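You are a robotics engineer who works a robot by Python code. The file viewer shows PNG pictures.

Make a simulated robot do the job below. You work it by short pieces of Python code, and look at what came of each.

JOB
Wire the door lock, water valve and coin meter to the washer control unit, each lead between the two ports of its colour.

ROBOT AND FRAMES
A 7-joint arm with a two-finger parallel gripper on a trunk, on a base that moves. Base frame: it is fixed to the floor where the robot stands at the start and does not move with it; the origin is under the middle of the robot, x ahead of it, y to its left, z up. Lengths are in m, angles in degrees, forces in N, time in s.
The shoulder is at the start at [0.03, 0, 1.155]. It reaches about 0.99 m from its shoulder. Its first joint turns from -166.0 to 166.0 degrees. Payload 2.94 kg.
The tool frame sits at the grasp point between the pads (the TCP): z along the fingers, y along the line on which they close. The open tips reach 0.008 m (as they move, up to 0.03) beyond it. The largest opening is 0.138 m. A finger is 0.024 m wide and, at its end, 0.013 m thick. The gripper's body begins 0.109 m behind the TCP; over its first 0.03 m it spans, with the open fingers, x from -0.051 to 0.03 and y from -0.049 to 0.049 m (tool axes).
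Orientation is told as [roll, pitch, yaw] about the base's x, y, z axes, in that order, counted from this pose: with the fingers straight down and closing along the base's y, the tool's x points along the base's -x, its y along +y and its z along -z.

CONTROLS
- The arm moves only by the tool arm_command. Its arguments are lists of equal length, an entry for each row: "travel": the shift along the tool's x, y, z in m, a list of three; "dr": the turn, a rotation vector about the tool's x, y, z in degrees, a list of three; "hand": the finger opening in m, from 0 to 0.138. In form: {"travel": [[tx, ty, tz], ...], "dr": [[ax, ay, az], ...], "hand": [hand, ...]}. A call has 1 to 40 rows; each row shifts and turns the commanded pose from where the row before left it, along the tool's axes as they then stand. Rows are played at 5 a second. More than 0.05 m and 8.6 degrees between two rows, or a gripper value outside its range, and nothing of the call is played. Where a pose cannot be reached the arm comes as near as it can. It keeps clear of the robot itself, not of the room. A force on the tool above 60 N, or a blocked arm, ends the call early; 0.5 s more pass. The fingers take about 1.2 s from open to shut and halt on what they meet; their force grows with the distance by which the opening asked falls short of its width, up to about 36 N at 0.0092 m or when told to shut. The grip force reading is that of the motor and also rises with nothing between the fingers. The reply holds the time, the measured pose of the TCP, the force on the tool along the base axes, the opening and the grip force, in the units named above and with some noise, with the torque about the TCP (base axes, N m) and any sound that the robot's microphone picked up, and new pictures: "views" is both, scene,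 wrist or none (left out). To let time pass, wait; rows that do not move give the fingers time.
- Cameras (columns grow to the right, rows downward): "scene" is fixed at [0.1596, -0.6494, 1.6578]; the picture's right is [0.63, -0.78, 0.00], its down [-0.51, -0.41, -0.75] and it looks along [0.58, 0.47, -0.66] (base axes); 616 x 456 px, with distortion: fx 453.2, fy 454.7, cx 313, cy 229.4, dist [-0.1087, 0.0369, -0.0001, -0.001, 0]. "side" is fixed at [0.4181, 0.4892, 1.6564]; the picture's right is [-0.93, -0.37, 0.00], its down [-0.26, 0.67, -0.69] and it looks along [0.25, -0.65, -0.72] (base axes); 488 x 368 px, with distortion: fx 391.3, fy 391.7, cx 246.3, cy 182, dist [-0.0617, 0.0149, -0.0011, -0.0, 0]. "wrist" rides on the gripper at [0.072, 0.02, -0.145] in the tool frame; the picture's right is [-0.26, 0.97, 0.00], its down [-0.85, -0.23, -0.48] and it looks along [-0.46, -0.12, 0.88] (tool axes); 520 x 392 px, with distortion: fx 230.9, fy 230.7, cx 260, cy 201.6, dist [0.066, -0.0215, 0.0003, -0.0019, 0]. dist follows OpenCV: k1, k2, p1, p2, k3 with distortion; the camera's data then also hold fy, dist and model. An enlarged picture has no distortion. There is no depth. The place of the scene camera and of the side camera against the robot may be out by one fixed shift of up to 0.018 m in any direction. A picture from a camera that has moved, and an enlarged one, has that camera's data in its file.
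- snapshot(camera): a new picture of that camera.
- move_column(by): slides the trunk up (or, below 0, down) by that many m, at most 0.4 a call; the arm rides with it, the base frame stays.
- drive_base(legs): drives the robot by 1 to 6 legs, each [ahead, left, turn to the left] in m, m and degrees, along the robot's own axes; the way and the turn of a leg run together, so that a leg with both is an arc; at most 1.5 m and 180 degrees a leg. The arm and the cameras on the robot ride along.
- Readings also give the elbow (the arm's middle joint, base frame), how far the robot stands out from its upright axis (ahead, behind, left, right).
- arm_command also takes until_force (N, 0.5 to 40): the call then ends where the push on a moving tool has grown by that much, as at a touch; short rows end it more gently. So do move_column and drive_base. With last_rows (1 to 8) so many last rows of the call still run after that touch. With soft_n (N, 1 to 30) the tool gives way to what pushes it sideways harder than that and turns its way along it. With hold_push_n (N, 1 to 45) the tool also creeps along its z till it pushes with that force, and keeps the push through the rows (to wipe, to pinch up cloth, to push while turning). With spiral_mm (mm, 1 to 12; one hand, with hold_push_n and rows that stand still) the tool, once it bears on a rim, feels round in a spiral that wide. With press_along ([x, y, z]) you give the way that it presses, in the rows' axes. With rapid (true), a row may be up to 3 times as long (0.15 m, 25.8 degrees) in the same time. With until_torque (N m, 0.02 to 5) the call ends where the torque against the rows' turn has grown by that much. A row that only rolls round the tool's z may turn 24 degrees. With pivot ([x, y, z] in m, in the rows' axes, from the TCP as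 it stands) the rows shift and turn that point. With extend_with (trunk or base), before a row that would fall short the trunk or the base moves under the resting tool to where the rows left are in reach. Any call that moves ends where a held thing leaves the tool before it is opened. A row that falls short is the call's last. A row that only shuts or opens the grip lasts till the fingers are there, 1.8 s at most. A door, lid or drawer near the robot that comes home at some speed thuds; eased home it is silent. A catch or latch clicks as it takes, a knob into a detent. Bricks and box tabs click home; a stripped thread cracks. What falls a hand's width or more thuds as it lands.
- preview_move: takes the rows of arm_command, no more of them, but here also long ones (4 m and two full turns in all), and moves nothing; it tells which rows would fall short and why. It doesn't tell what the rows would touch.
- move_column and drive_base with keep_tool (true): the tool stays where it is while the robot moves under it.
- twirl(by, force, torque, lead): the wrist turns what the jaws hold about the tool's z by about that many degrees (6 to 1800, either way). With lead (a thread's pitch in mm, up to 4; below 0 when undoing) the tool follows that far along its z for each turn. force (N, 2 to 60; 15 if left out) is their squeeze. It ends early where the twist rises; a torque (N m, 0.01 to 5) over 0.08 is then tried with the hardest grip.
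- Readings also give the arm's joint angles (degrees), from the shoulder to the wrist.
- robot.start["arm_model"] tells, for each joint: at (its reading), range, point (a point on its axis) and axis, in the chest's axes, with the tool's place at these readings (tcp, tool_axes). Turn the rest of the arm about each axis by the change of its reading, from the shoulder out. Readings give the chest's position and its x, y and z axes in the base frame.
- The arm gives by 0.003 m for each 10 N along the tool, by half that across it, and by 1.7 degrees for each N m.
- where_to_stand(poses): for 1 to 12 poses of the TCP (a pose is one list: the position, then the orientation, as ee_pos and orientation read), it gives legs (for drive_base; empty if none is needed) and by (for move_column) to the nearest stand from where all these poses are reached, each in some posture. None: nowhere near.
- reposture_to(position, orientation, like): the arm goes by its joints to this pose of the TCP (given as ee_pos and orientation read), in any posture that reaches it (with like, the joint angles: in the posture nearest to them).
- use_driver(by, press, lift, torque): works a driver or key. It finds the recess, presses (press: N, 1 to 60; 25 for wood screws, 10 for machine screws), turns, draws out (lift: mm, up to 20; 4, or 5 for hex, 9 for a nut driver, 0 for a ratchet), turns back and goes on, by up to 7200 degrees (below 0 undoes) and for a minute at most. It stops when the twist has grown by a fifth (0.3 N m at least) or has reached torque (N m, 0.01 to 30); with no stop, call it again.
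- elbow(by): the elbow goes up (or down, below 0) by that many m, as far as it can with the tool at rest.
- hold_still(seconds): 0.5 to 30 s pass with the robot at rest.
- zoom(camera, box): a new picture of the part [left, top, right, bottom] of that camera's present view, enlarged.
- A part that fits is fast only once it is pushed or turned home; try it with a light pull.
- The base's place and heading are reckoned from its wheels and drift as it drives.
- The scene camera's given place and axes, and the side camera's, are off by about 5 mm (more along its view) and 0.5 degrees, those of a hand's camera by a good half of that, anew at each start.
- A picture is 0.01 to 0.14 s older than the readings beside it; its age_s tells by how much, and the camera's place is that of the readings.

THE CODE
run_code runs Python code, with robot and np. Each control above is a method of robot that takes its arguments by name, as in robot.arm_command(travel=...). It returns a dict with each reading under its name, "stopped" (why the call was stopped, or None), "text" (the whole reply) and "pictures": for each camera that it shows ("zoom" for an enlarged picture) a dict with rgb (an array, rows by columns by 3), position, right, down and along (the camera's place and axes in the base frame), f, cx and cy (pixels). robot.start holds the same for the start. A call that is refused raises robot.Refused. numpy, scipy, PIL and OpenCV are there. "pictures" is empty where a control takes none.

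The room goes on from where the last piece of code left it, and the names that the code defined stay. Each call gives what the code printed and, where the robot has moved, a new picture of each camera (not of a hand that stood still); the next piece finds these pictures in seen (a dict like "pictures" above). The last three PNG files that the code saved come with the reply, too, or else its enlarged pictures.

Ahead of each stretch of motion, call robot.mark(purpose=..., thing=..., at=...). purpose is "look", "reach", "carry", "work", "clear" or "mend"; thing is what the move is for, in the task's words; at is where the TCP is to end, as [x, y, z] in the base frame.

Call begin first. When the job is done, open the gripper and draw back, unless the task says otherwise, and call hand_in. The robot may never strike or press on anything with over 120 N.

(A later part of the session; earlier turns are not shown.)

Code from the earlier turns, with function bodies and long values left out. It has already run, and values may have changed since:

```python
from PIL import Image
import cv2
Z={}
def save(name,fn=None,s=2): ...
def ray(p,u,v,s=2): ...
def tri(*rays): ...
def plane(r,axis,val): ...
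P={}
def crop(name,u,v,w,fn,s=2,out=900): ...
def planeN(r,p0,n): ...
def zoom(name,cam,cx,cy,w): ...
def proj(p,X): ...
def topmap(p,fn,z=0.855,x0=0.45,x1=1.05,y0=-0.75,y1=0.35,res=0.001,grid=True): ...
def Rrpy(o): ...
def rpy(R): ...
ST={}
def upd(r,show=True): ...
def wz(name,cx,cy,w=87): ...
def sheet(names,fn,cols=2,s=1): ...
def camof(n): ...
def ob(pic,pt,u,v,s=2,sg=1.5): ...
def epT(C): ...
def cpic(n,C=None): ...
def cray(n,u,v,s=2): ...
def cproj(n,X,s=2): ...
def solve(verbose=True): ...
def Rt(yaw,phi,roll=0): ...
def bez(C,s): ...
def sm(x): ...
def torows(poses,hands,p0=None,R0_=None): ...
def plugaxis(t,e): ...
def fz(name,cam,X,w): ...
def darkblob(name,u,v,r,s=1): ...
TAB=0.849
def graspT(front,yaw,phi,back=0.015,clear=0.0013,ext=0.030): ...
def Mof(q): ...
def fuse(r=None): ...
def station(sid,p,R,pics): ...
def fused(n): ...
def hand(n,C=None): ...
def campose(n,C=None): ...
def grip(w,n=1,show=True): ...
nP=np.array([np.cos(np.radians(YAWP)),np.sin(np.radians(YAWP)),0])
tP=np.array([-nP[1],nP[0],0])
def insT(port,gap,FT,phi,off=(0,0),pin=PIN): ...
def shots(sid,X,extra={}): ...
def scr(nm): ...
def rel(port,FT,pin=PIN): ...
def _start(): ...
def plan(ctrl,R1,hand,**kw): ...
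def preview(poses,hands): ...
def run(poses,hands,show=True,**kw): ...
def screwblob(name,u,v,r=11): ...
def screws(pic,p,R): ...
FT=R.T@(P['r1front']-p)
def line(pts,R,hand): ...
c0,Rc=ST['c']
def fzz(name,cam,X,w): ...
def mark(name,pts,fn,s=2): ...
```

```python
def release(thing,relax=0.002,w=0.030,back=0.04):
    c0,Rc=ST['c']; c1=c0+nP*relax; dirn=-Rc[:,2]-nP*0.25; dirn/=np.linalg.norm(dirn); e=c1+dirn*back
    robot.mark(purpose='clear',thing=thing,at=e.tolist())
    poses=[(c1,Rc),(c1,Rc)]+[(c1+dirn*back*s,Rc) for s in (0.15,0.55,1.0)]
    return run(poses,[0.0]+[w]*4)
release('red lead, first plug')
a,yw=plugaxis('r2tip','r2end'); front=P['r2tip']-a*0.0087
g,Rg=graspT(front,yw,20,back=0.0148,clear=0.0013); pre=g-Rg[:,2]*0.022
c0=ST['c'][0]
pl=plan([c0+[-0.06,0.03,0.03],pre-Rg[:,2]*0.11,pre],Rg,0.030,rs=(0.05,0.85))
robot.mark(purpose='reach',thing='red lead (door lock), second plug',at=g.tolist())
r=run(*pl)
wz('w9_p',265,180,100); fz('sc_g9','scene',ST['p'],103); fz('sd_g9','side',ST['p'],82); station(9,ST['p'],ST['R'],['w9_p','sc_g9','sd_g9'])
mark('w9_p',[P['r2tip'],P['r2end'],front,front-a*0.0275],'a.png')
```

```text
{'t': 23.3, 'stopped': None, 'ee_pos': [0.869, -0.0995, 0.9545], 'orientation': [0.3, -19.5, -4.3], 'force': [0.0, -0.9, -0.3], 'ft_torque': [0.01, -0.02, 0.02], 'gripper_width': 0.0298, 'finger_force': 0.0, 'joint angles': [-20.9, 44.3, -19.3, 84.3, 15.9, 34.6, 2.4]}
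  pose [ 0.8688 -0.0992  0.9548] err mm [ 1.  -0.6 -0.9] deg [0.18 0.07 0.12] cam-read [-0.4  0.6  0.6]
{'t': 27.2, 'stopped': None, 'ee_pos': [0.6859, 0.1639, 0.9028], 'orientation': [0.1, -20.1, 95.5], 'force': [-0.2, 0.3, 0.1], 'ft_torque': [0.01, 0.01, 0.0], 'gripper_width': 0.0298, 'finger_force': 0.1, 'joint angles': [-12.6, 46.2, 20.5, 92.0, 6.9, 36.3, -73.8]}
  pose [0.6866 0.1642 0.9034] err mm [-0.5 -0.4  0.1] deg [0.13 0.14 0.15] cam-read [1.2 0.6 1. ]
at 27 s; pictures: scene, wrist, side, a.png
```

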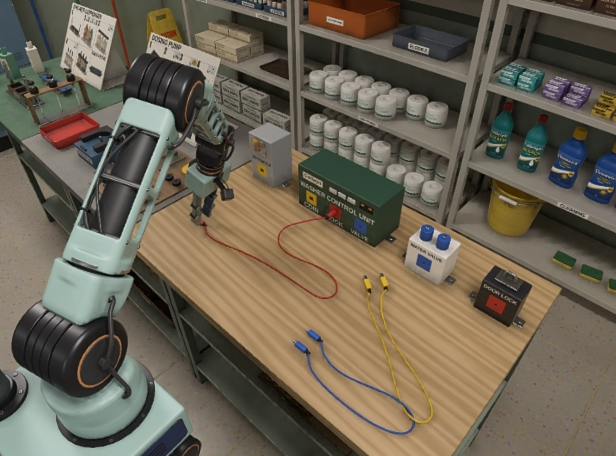

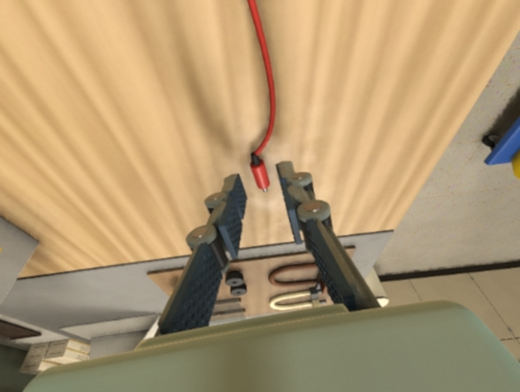

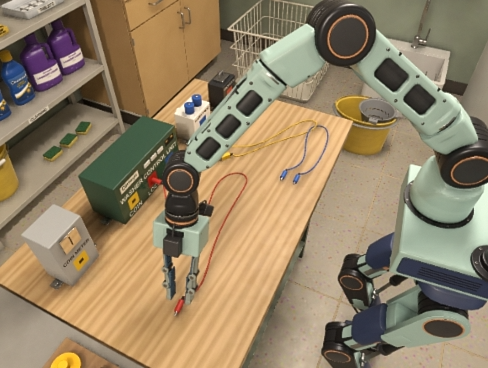

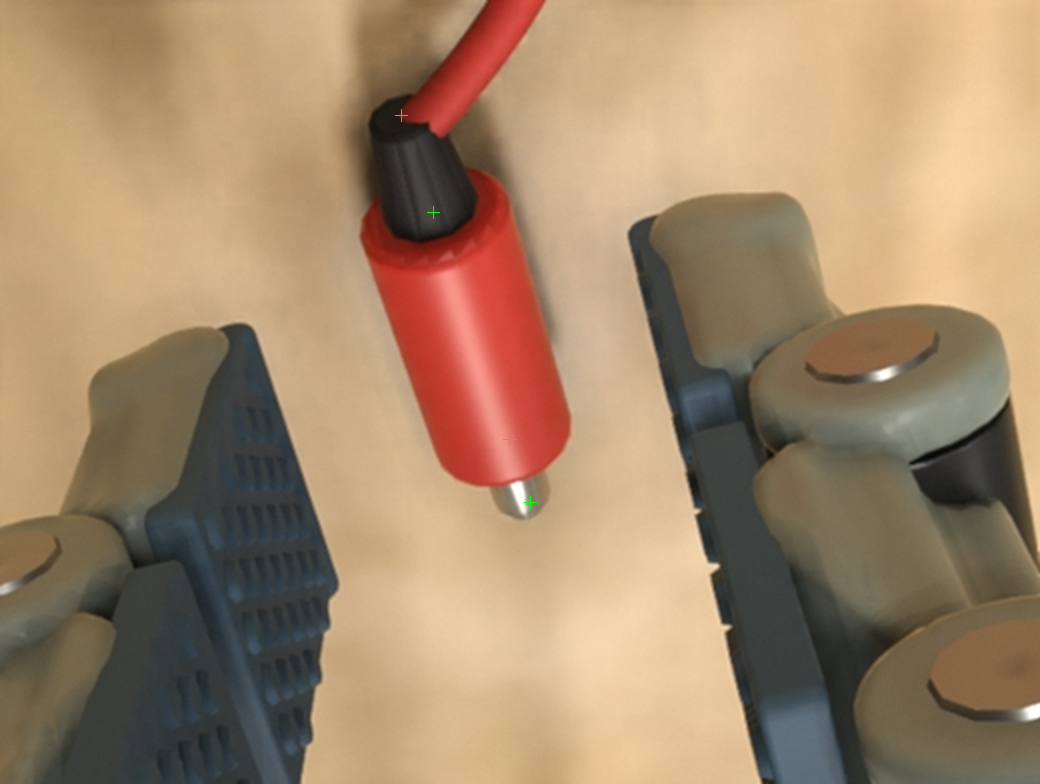

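```python
def pick(g,Rg,w=0.024):
    c0=ST['c'][0]
    poses=[(c0+(g-c0)*s,Rg) for s in (0.3,0.7,0.93,1.0,1.0,1.0)]
    return run(poses,[w+0.004,w+0.002,w,w,0.0,0.0])
r=pick(g,Rg)
wz('w10_p',265,185,90); fz('sd_g10','side',ST['p'],82); fz('sc_g10','scene',ST['p'],103); station(10,ST['p'],ST['R'],['w10_p','sd_g10','sc_g10'])
save('w10_p','a.png'); save('sd_g10','b.png')
print(ST['R'].T@(front-ST['p']))
```

```text
{'t': 29.3, 'stopped': None, 'ee_pos': [0.6848, 0.1712, 0.883], 'orientation': [0.1, -19.9, 95.2], 'force': [0.5, 0.7, 0.7], 'ft_torque': [0.02, 0.0, 0.02], 'gripper_width': 0.0133, 'finger_force': 35.9, 'joint angles': [-13.7, 48.7, 20.2, 91.3, 6.5, 34.5, -73.5]}
  pose [0.6852 0.1718 0.8833] err mm [-1.2 -0.2  0.7] deg [ 0.09  0.1  -0.02] cam-read [0.7 1.1 0.5]
  >> ['mean force: [-0.54, -0.23, 0.39]']
[-0.01413186 -0.00126566  0.0347156 ]
at 29 s; pictures: scene, wrist, side, a.png, b.png
```

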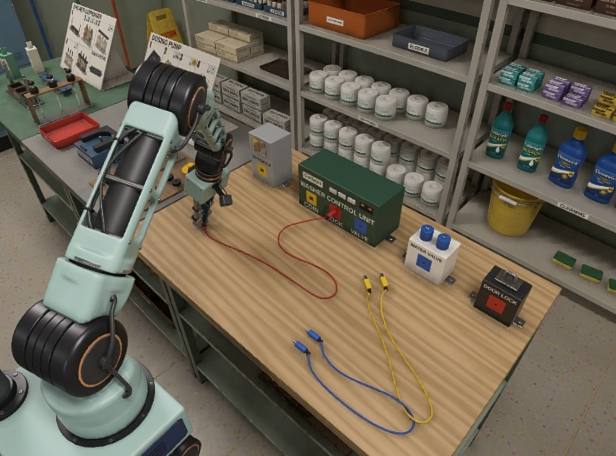

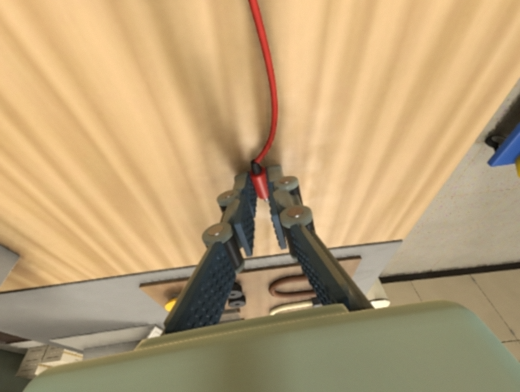

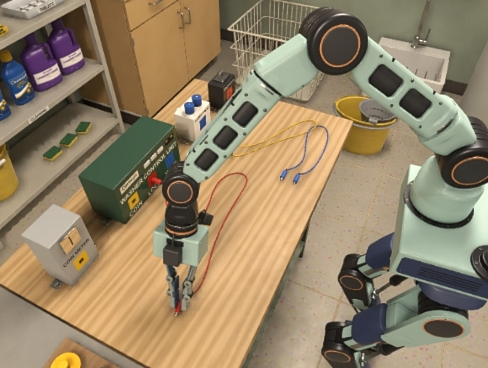

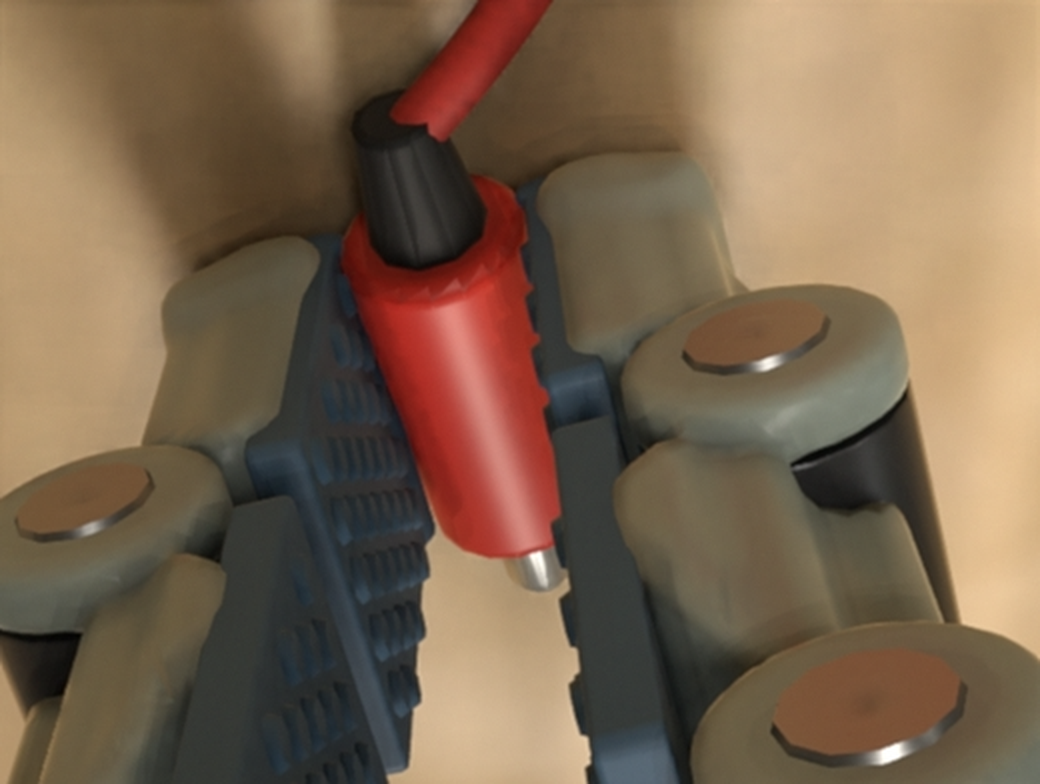

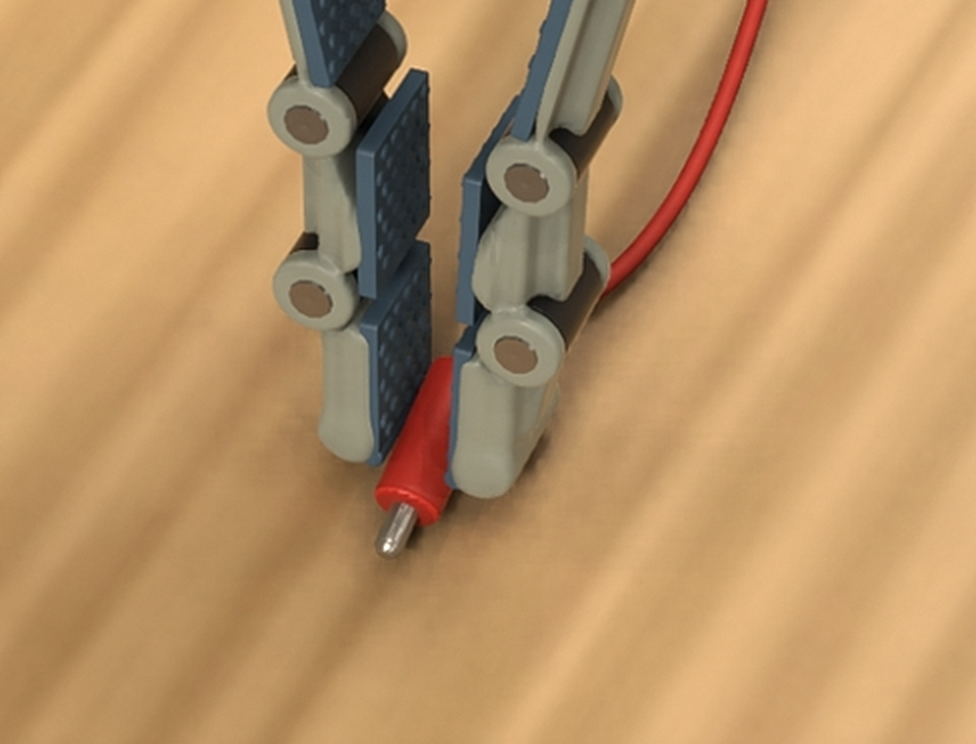

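```python
FT=np.array([-0.0141,0,0.0345]); PHI=19.9; PIN=0.011
q,Ri=insT('lock',0.011,FT,PHI,pin=PIN); print(q)
c0=ST['c'][0]
pl=plan([c0+[0,0,0.12],[0.60,-0.25,0.96],q-nP*0.17,q],Ri,0.0,rs=(0.04,0.7),vmax=0.042)
print(len(pl[0]),np.array([p for p,_ in pl[0]])[::3].round(3)); preview(*pl)
robot.mark(purpose='carry',thing='red lead, second plug, to the door lock port',at=q.tolist())
r=run(*pl); rel('lock',FT,PIN)
uvv=proj(ST['wpic'],P['valve']); print(uvv)
shots(11,P['lock']+[-0.02,0,0.02],dict(V=tuple(uvv)))
print(cproj('w11_p',P['lock']),cproj('w11_V',P['valve'],1),darkblob('w11_V',*cproj('w11_V',P['valve'],1),40))
```

```text
[ 0.83331779 -0.557127    0.92111205]
24 [[ 0.686  0.171  0.893]
 [ 0.672  0.08   0.946]
 [ 0.661 -0.031  0.957]
 [ 0.656 -0.128  0.957]
 [ 0.659 -0.23   0.953]
 [ 0.673 -0.348  0.943]
 [ 0.711 -0.463  0.932]
 [ 0.794 -0.548  0.922]]
every row is in reach
{'t': 34.5, 'stopped': None, 'ee_pos': [0.8316, -0.557, 0.9208], 'orientation': [0.2, -19.8, -3.7], 'force': [-0.8, 0.9, -0.2], 'ft_torque': [0.03, -0.04, 0.02], 'gripper_width': 0.0128, 'finger_force': 35.3, 'joint angles': [30.9, 57.6, -9.6, 62.6, 25.8, 45.6, -46.5]}
  pose [ 0.8317 -0.5572  0.9208] err mm [-1.6 -0.1 -0.3] deg [0.04 0.1  0.22] cam-read [ 0.2 -0.3  0.1]
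tip vs port mm: along -12.6 left -0.0 up -0.3  axis yaw 0.22 pitch -0.10 roll 0.03
[492.57514697 159.88384652]
[586.03576157 577.79233946] [350.16307242 206.07282118] (np.float64(350.7301805353253), np.float64(202.07463974622203), np.float64(2195.1390991672974))
at 35 s; pictures: scene, wrist, side, a.png, b.png, c.png
```

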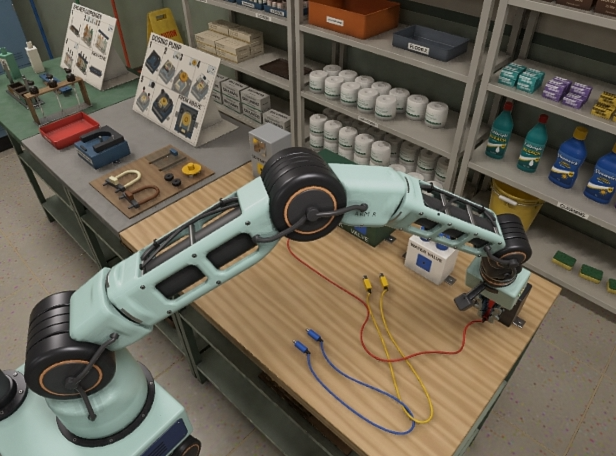

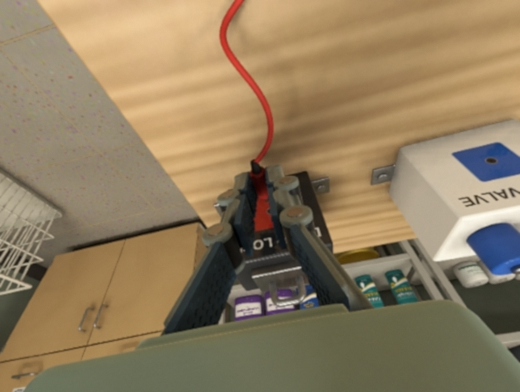

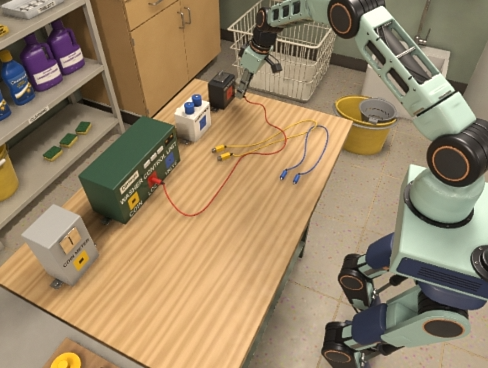

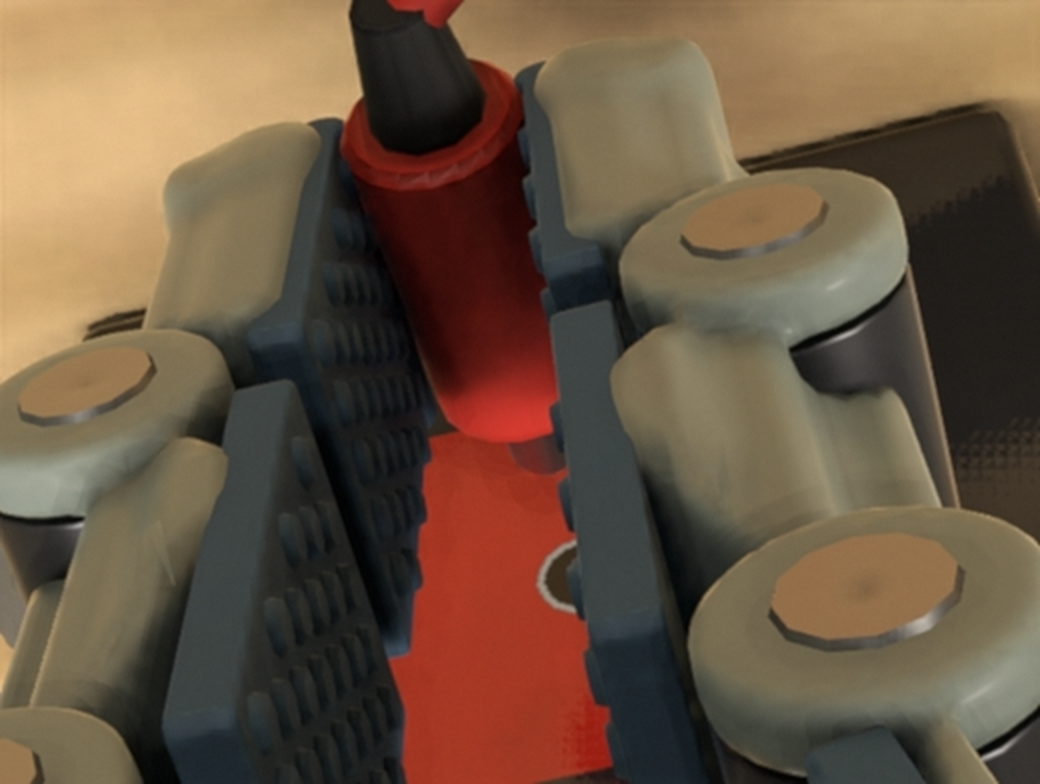

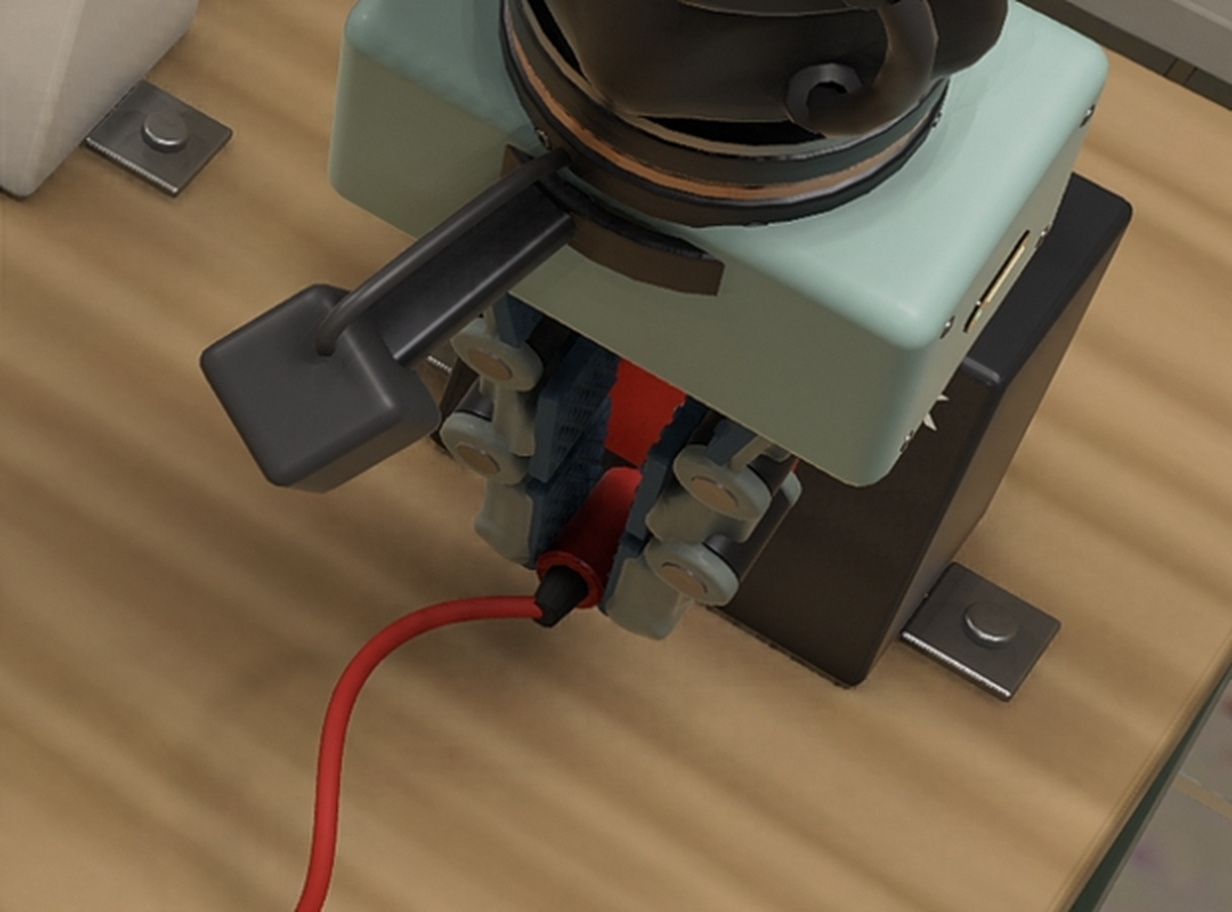

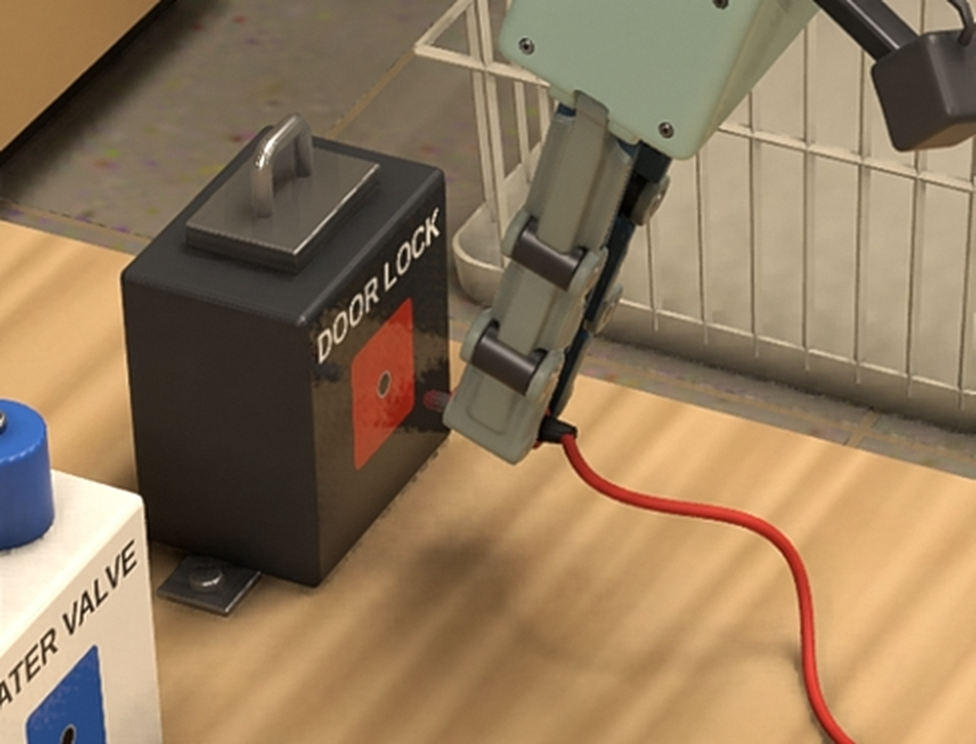

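```python
axT=lambda phi: np.array([-np.cos(np.radians(phi)),0,np.sin(np.radians(phi))])
tipW=ST['p']+ST['R']@(FT+axT(PHI)*PIN); endW=ST['p']+ST['R']@(FT-axT(PHI)*0.0375)
print('side tip',cproj('sd_g11',tipW),'end',cproj('sd_g11',endW),'hole',cproj('sd_g11',P['lock']),'scene end',cproj('sc_g11',endW))
def insert(port,thing,corr=np.zeros(3),pin=0.011,over=0.012,guard=27,step=0.0025):
    c0,Rc=ST['c']; q,_=insT(port,0,FT,PHI,pin=pin); gap=(q-c0)@nP
    base=c0+corr; tot=gap+pin+over
    ss=list(np.linspace(0,tot,int(np.ceil(tot/step))+1)[1:])
    pts=[base+nP*s-corr*(0.4 if i==0 else 0) for i,s in enumerate(ss)]
    robot.mark(purpose='work',thing=thing,at=(base+nP*(gap+pin)).tolist())
    ST['seat']=base+nP*(gap+pin)
    r=run(*line(pts,Rc,0.0),until_force=guard); rel(port,FT,pin); return r
r=insert('lock','red lead, second plug, into the door lock port',corr=-tP*0.0002)
```

```text
side tip [423.38110017 395.97971471] end [574.80815967 436.33093544] hole [384.50375383 384.53345271] scene end [541.65466146 615.54229043]
{'t': 37.6, 'stopped': None, 'ee_pos': [0.8556, -0.5589, 0.9217], 'orientation': [0.4, -18.3, -3.8], 'force': [-23.3, 4.4, 5.5], 'ft_torque': [0.16, 0.56, 0.08], 'gripper_width': 0.0128, 'finger_force': 35.9, 'joint angles': [29.9, 64.0, -11.1, 49.8, 24.2, 52.9, -41.5]}
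  pose [ 0.856  -0.5592  0.9218] err mm [-11.2   0.5   0.7] deg [0.45 1.57 0.23] cam-read [ 0.7 -0.4  0.2]
  >> ['heard: snap']
tip vs port mm: along 11.0 left -0.2 up -0.3  axis yaw 0.23 pitch -1.60 roll 0.36
at 38 s; pictures: scene, wrist, side
```

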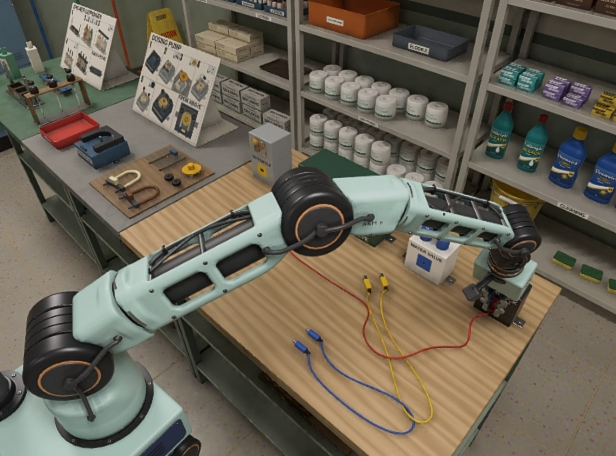

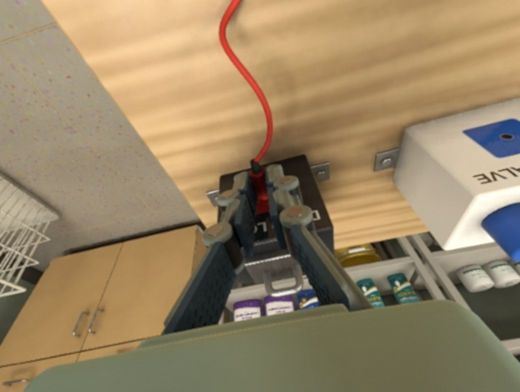

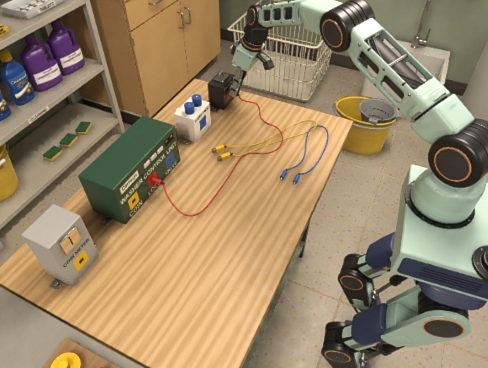

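```python
def pulltest(port,thing,pin=0.011,pull=0.0018):
    c0,Rc=ST['c']; lead=(c0-ST['p'])@nP; tot=lead+pull+0.0007
    robot.mark(purpose='work',thing=thing+': light pull test',at=(ST['p']-nP*0.001).tolist())
    r=run(*line([c0-nP*tot*s for s in (0.35,0.7,0.92,1,1,1)],Rc,0.0)); d=rel(port,FT,pin)
    return r,d
r,d=pulltest('lock','red lead, second plug')
if d@nP>0.009 and np.array(r['force'])@nP>2: release('red lead, second plug')
fzz('sd_y','side',P['y2end']+[0.03,0,0],82); mark('sd_y',[P['y2end'],P['y1end']],'a.png')
topmap(cpic('sc_cu')|{k:robot.snapshot(camera='scene')['pictures']['scene'][k] for k in('f','fy','cx','cy','dist','rgb')},'b.png',z=0.851)
```

```text
{'t': 38.8, 'stopped': None, 'ee_pos': [0.8566, -0.5594, 0.9209], 'orientation': [0.1, -19.9, -3.7], 'force': [0.1, 0.0, 1.4], 'ft_torque': [-0.01, 0.04, -0.06], 'gripper_width': 0.0128, 'finger_force': 36.4, 'joint angles': [30.3, 61.7, -10.1, 54.6, 25.0, 48.9, -43.5]}
  pose [ 0.8559 -0.5594  0.9204] err mm [ 2.3 -0.7 -0.7] deg [ 0.   -0.06  0.25] cam-read [-1.2  0.  -0.8]
  >> ['mean force: [-0.48, -0.13, 1.24]']
tip vs port mm: along 11.7 left -0.6 up -0.7  axis yaw 0.25 pitch 0.06 roll 0.01
at 39 s; pictures: scene, wrist, side, a.png, b.png
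```

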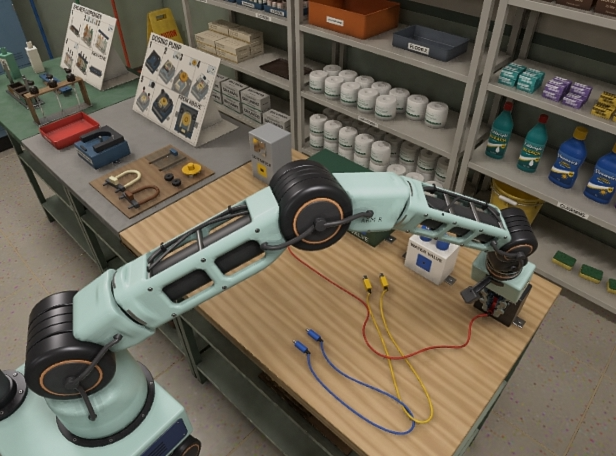

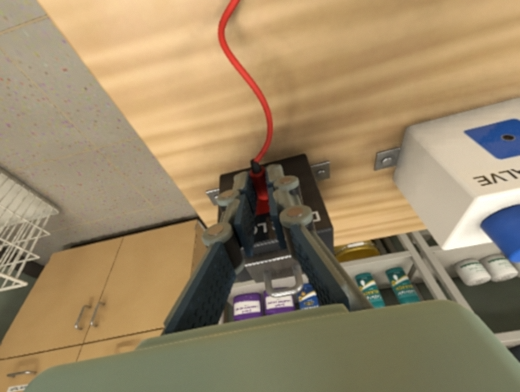

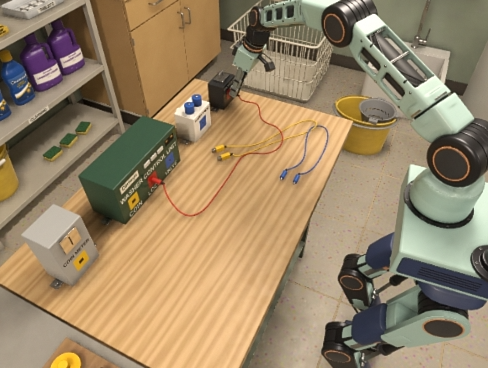

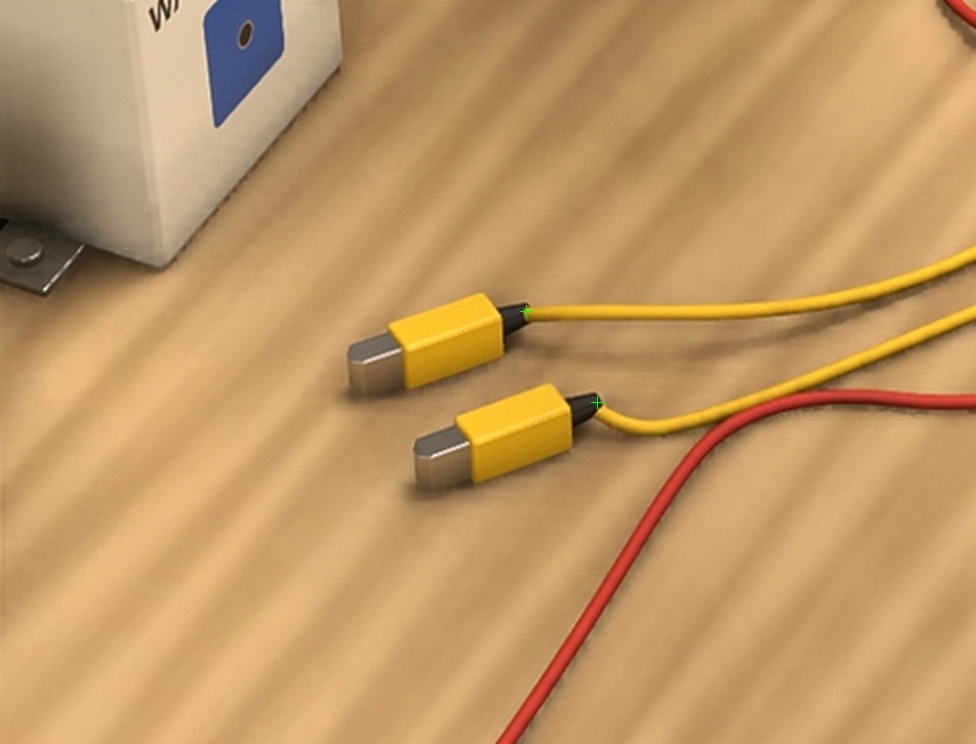

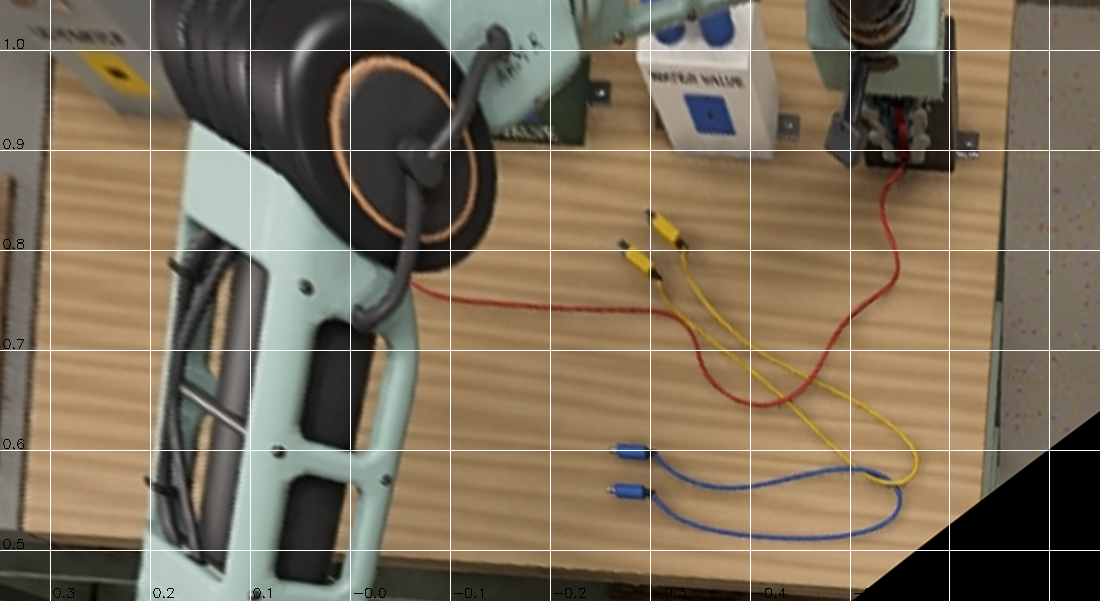

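```python
c0,Rc=ST['c']
r=run(*line([c0-nP*s for s in (0.0018,0.003,0.003,0.003)],Rc,0.0)); d=rel('lock',FT,0.011)
if d@nP>0.009 and np.array(r['force'])@nP>2: release('red lead, second plug')
YP={}
for y in ('y1','y2'):
    tr_l,tf_l,tr_r,tf_r=[P[y+k] for k in('_toprear_left','_topfront_left','_toprear_right','_topfront_right')]
    ax=(tf_l+tf_r-tr_l-tr_r)/2; L=np.linalg.norm(ax); ax[2]=0; ax/=np.linalg.norm(ax)
    c=(tr_l+tf_l+tr_r+tf_r)/4; YP[y]=(c,ax)
    print(y,c.round(4),np.degrees(np.arctan2(ax[1],ax[0])).round(1),L.round(4),np.linalg.norm(tr_l-tr_r).round(4),P[y+'_botrear_left'].round(4),P[y+'end'].round(4))
```

```text
{'t': 39.7, 'stopped': None, 'ee_pos': [0.8564, -0.5593, 0.9207], 'orientation': [0.0, -20.3, -3.6], 'force': [6.2, -1.4, 0.6], 'ft_torque': [-0.06, -0.07, -0.05], 'gripper_width': 0.0128, 'finger_force': 36.0, 'joint angles': [30.4, 61.1, -9.9, 55.7, 25.2, 48.0, -43.9]}
  pose [ 0.855  -0.559   0.9203] err mm [ 4.5 -0.5 -0.8] deg [-0.07 -0.33  0.22] cam-read [-2.3  0.5 -0.6]
  >> ['mean force: [5.63, -1.44, 0.1]']
tip vs port mm: along 10.9 left -0.3 up -0.6  axis yaw 0.22 pitch 0.34 roll -0.05
{'t': 41.4, 'stopped': None, 'ee_pos': [0.8359, -0.5556, 0.9519], 'orientation': [0.3, -20.2, -3.8], 'force': [0.0, 0.4, 0.2], 'ft_torque': [0.02, 0.01, 0.02], 'gripper_width': 0.0298, 'finger_force': 0.1, 'joint angles': [30.8, 55.2, -9.8, 61.7, 24.9, 48.6, -44.9]}
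  pose [ 0.8344 -0.5558  0.9526] err mm [ 3.1  1.4 -2.4] deg [ 0.28 -0.2   0.2 ] cam-read [-2.4 -0.3  1.2]
y1 [ 0.8127 -0.3213  0.8625] 49.0 0.0276 0.0108 [ 0.7995 -0.328   0.8496] [ 0.7978 -0.3394  0.856 ]
y2 [ 0.7821 -0.2952  0.8629] 48.9 0.0275 0.0108 [ 0.7692 -0.3017  0.8494] [ 0.7668 -0.3133  0.8565]
at 41 s; pictures: scene, wrist, side
```

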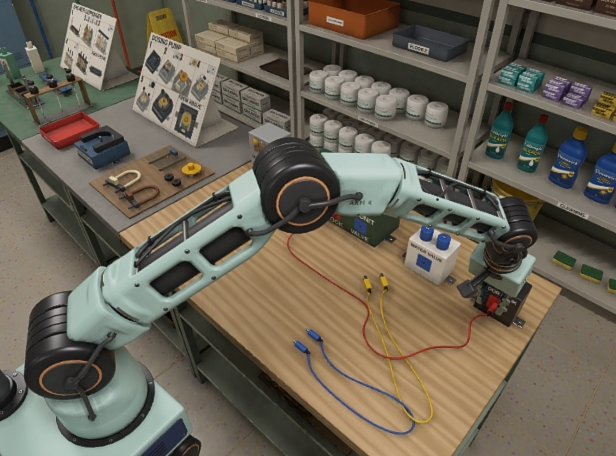

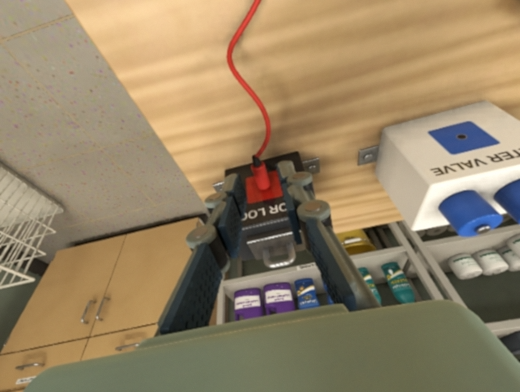

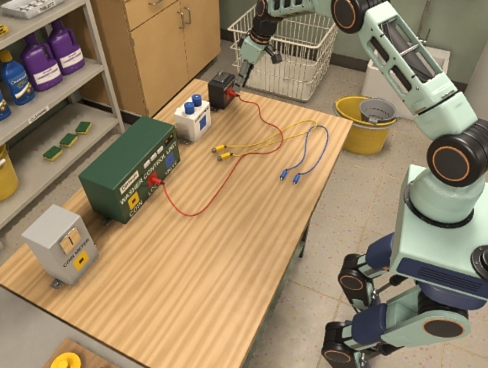

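```python
def flickT(c,ax,s,h,w):
    # s: pad edge, measured across from the plug's far bottom edge (pivot); h: its height over the table
    l=np.array([-ax[1],ax[0],0]); piv=c+l*0.00575; X=piv+l*(s+w/2); X[2]=TAB+h+0.0297; return X
cY,aY=YP['y2']; ywY=np.degrees(np.arctan2(aY[1],aY[0])); Rf=Rt(ywY,0); WF=0.034
f0=flickT(cY,aY,-0.0165,0.0075,WF)
c0=ST['c'][0]
pl=plan([c0+[-0.05,0.03,0.03],f0+[0,0,0.10],f0+[0,0,0.05],f0],Rf,WF,rs=(0.05,0.75))
print(len(pl[0])); preview(*pl)
robot.mark(purpose='reach',thing='yellow lead, first plug',at=f0.tolist())
r=run(*pl)
wz('w12_p',255,175,110); fz('sd_g12','side',cY+[0,0,0.02],82); fz('sc_g12','scene',cY+[0,0,0.02],103); station(12,ST['p'],ST['R'],['w12_p','sd_g12','sc_g12'])
pts=[P['y2'+k] for k in('_toprear_left','_topfront_left','_toprear_right','_topfront_right')]+[ST['p']+ST['R']@np.array([x,y,0.0297]) for x in(-.012,.012) for y in(-WF/2,WF/2)]
mark('w12_p',pts,'a.png');mark('sc_g12',pts,'b.png');mark('sd_g12',pts,'c.png')
```

```text
12
every row is in reach
{'t': 44.2, 'stopped': None, 'ee_pos': [0.7782, -0.2919, 0.8827], 'orientation': [0.1, -0.1, 49.0], 'force': [0.5, -0.2, 0.3], 'ft_torque': [-0.01, 0.0, 0.03], 'gripper_width': 0.0336, 'finger_force': 0.1, 'joint angles': [8.8, 48.6, -4.6, 84.2, 4.8, 47.3, -63.4]}
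  pose [ 0.7782 -0.2916  0.8833] err mm [ 0.8 -0.5 -2.9] deg [ 0.1  -0.06  0.07] cam-read [0.1 0.6 1.1]
at 44 s; pictures: scene, wrist, side, a.png, b.png, c.png
```

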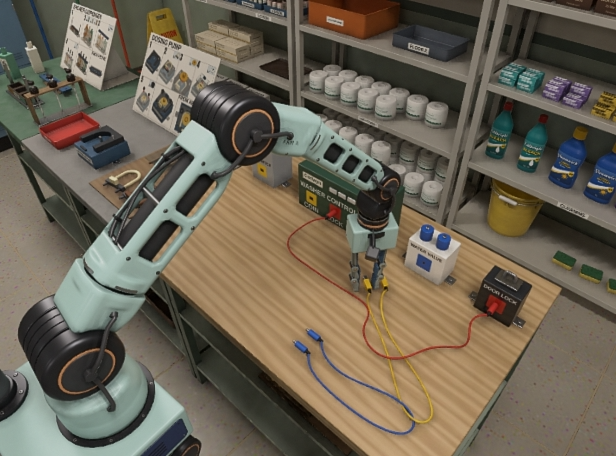

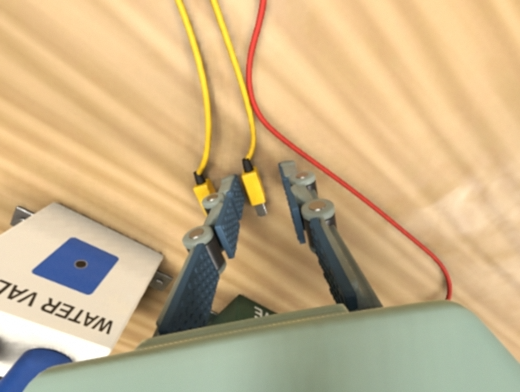

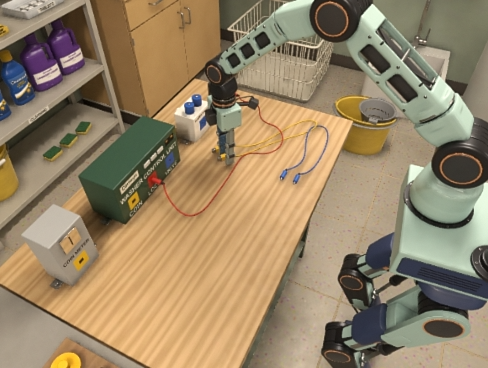

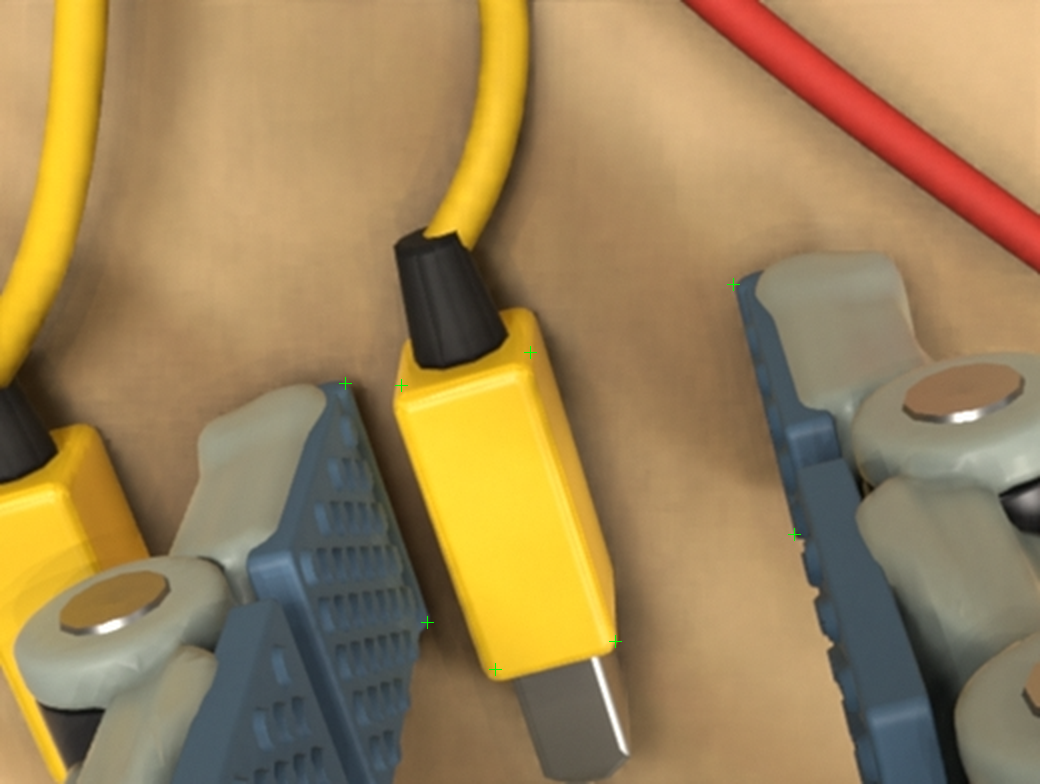

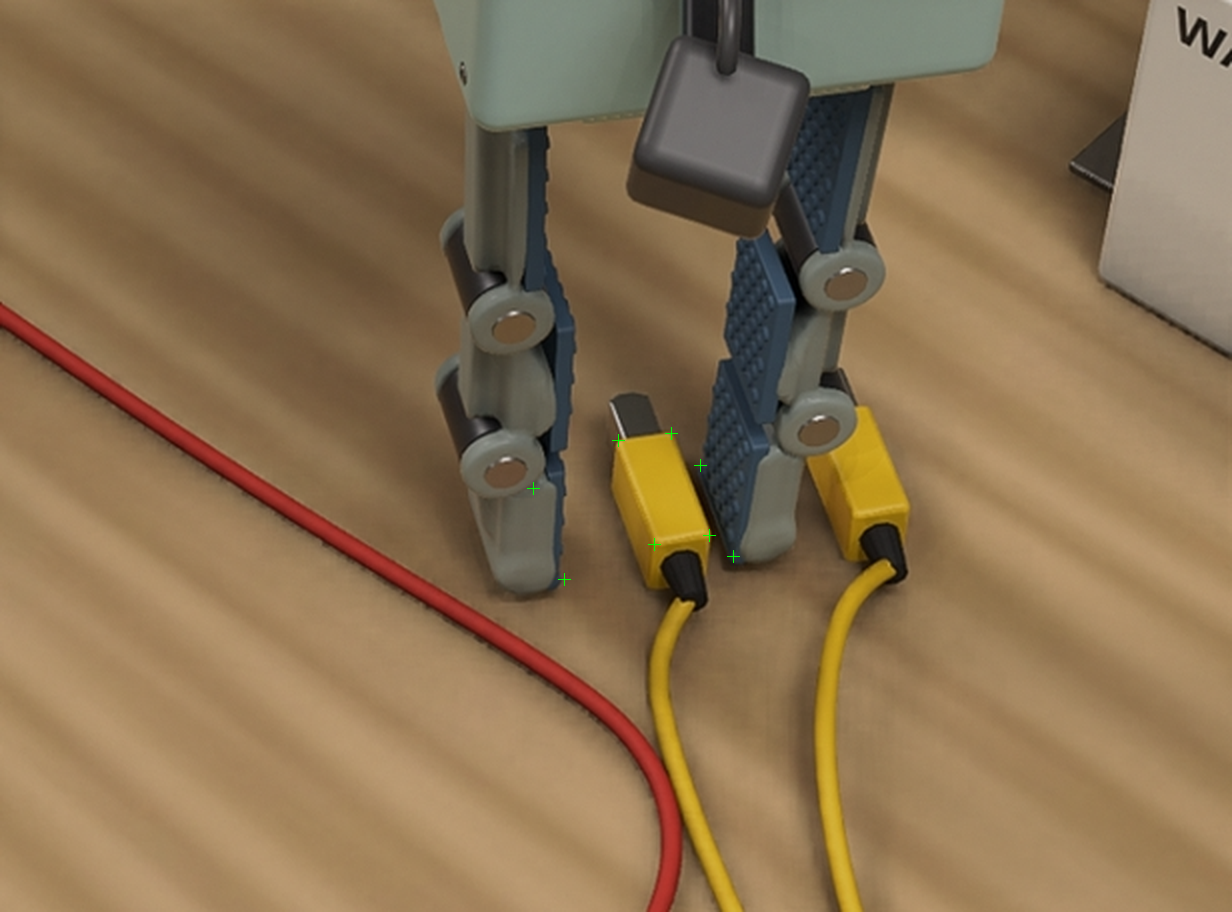

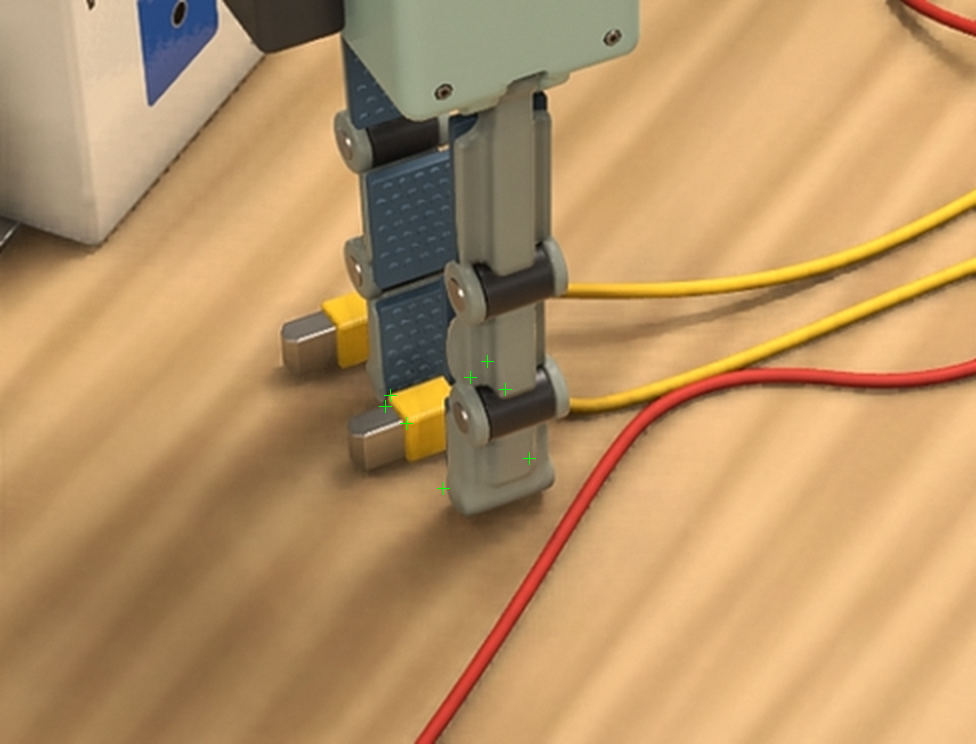

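```python
lY=np.array([-aY[1],aY[0],0])
def sh(): 
    piv=cY+lY*0.00575; e=ST['p']+ST['R']@np.array([0,-WF/2,0.0297]); print('s %.1f h %.1f'%((e-piv)@lY*1e3,(e[2]-TAB)*1e3)); return (e-piv)@lY,e[2]-TAB
sh()
robot.mark(purpose='work',thing='yellow lead, first plug: roll it onto its wide face',at=flickT(cY,aY,0.004,0.0155,WF).tolist())
r=run(*line([flickT(cY,aY,s*1e-3,h*1e-3,WF) for s,h in[(-15,8.6),(-13,9.5)]],Rf,WF)); sh()
```

```text
s -17.4 h 4.6
{'t': 45.0, 'stopped': None, 'ee_pos': [0.7758, -0.2883, 0.8862], 'orientation': [0.0, -0.1, 48.9], 'force': [0.3, 0.2, 0.7], 'ft_torque': [-0.01, 0.0, 0.0], 'gripper_width': 0.0336, 'finger_force': 0.1, 'joint angles': [8.5, 47.8, -4.6, 85.1, 4.8, 47.1, -63.1]}
  pose [ 0.7763 -0.2882  0.887 ] err mm [ 1.5  0.6 -1.2] deg [ 0.1  -0.18  0.04] cam-read [0.8 0.2 1.4]
s -13.8 h 8.3
at 45 s; pictures: scene, wrist, side
```

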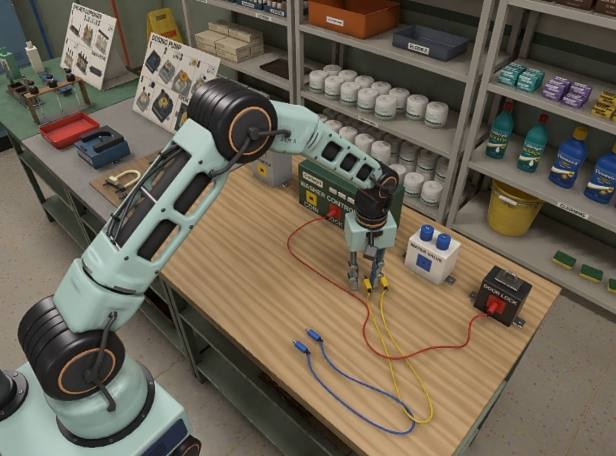

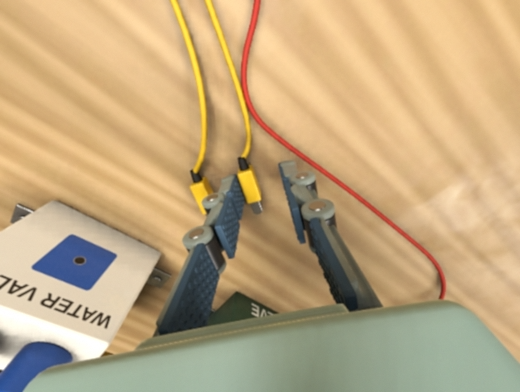

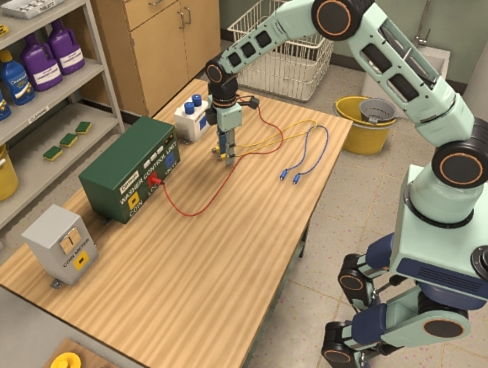

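```python
ARC=[(-11.7,9.2),(-9.6,11.6),(-7.3,13.5),(-4.8,14.9),(-2.0,15.8),(1.0,16.1),(4.0,15.9)]
r=run(*line([flickT(cY,aY,(s+0.8)*1e-3,(h+1.0)*1e-3,WF) for s,h in ARC],Rf,WF)); sh()
wz('w13_p',255,175,110); fz('sd_g13','side',cY+[0,0,0.02],82); fz('sc_g13','scene',cY+[0,0,0.02],103); station(13,ST['p'],ST['R'],['w13_p','sd_g13','sc_g13'])
save('w13_p','a.png');save('sc_g13','b.png');save('sd_g13','c.png')
```

```text
{'t': 46.7, 'stopped': None, 'ee_pos': [0.7627, -0.2766, 0.8951], 'orientation': [-0.1, -0.1, 48.9], 'force': [0.1, 0.2, 1.0], 'ft_torque': [-0.01, 0.03, 0.04], 'gripper_width': 0.0336, 'finger_force': 0.2, 'joint angles': [7.5, 45.0, -4.6, 88.9, 4.6, 46.1, -62.2]}
  pose [ 0.7632 -0.2766  0.8958] err mm [1.9 0.5 0.2] deg [ 0.04 -0.13  0.04] cam-read [ 0.9 -0.   1.1]
s 3.7 h 17.1
at 47 s; pictures: scene, wrist, side, a.png, b.png, c.png
```

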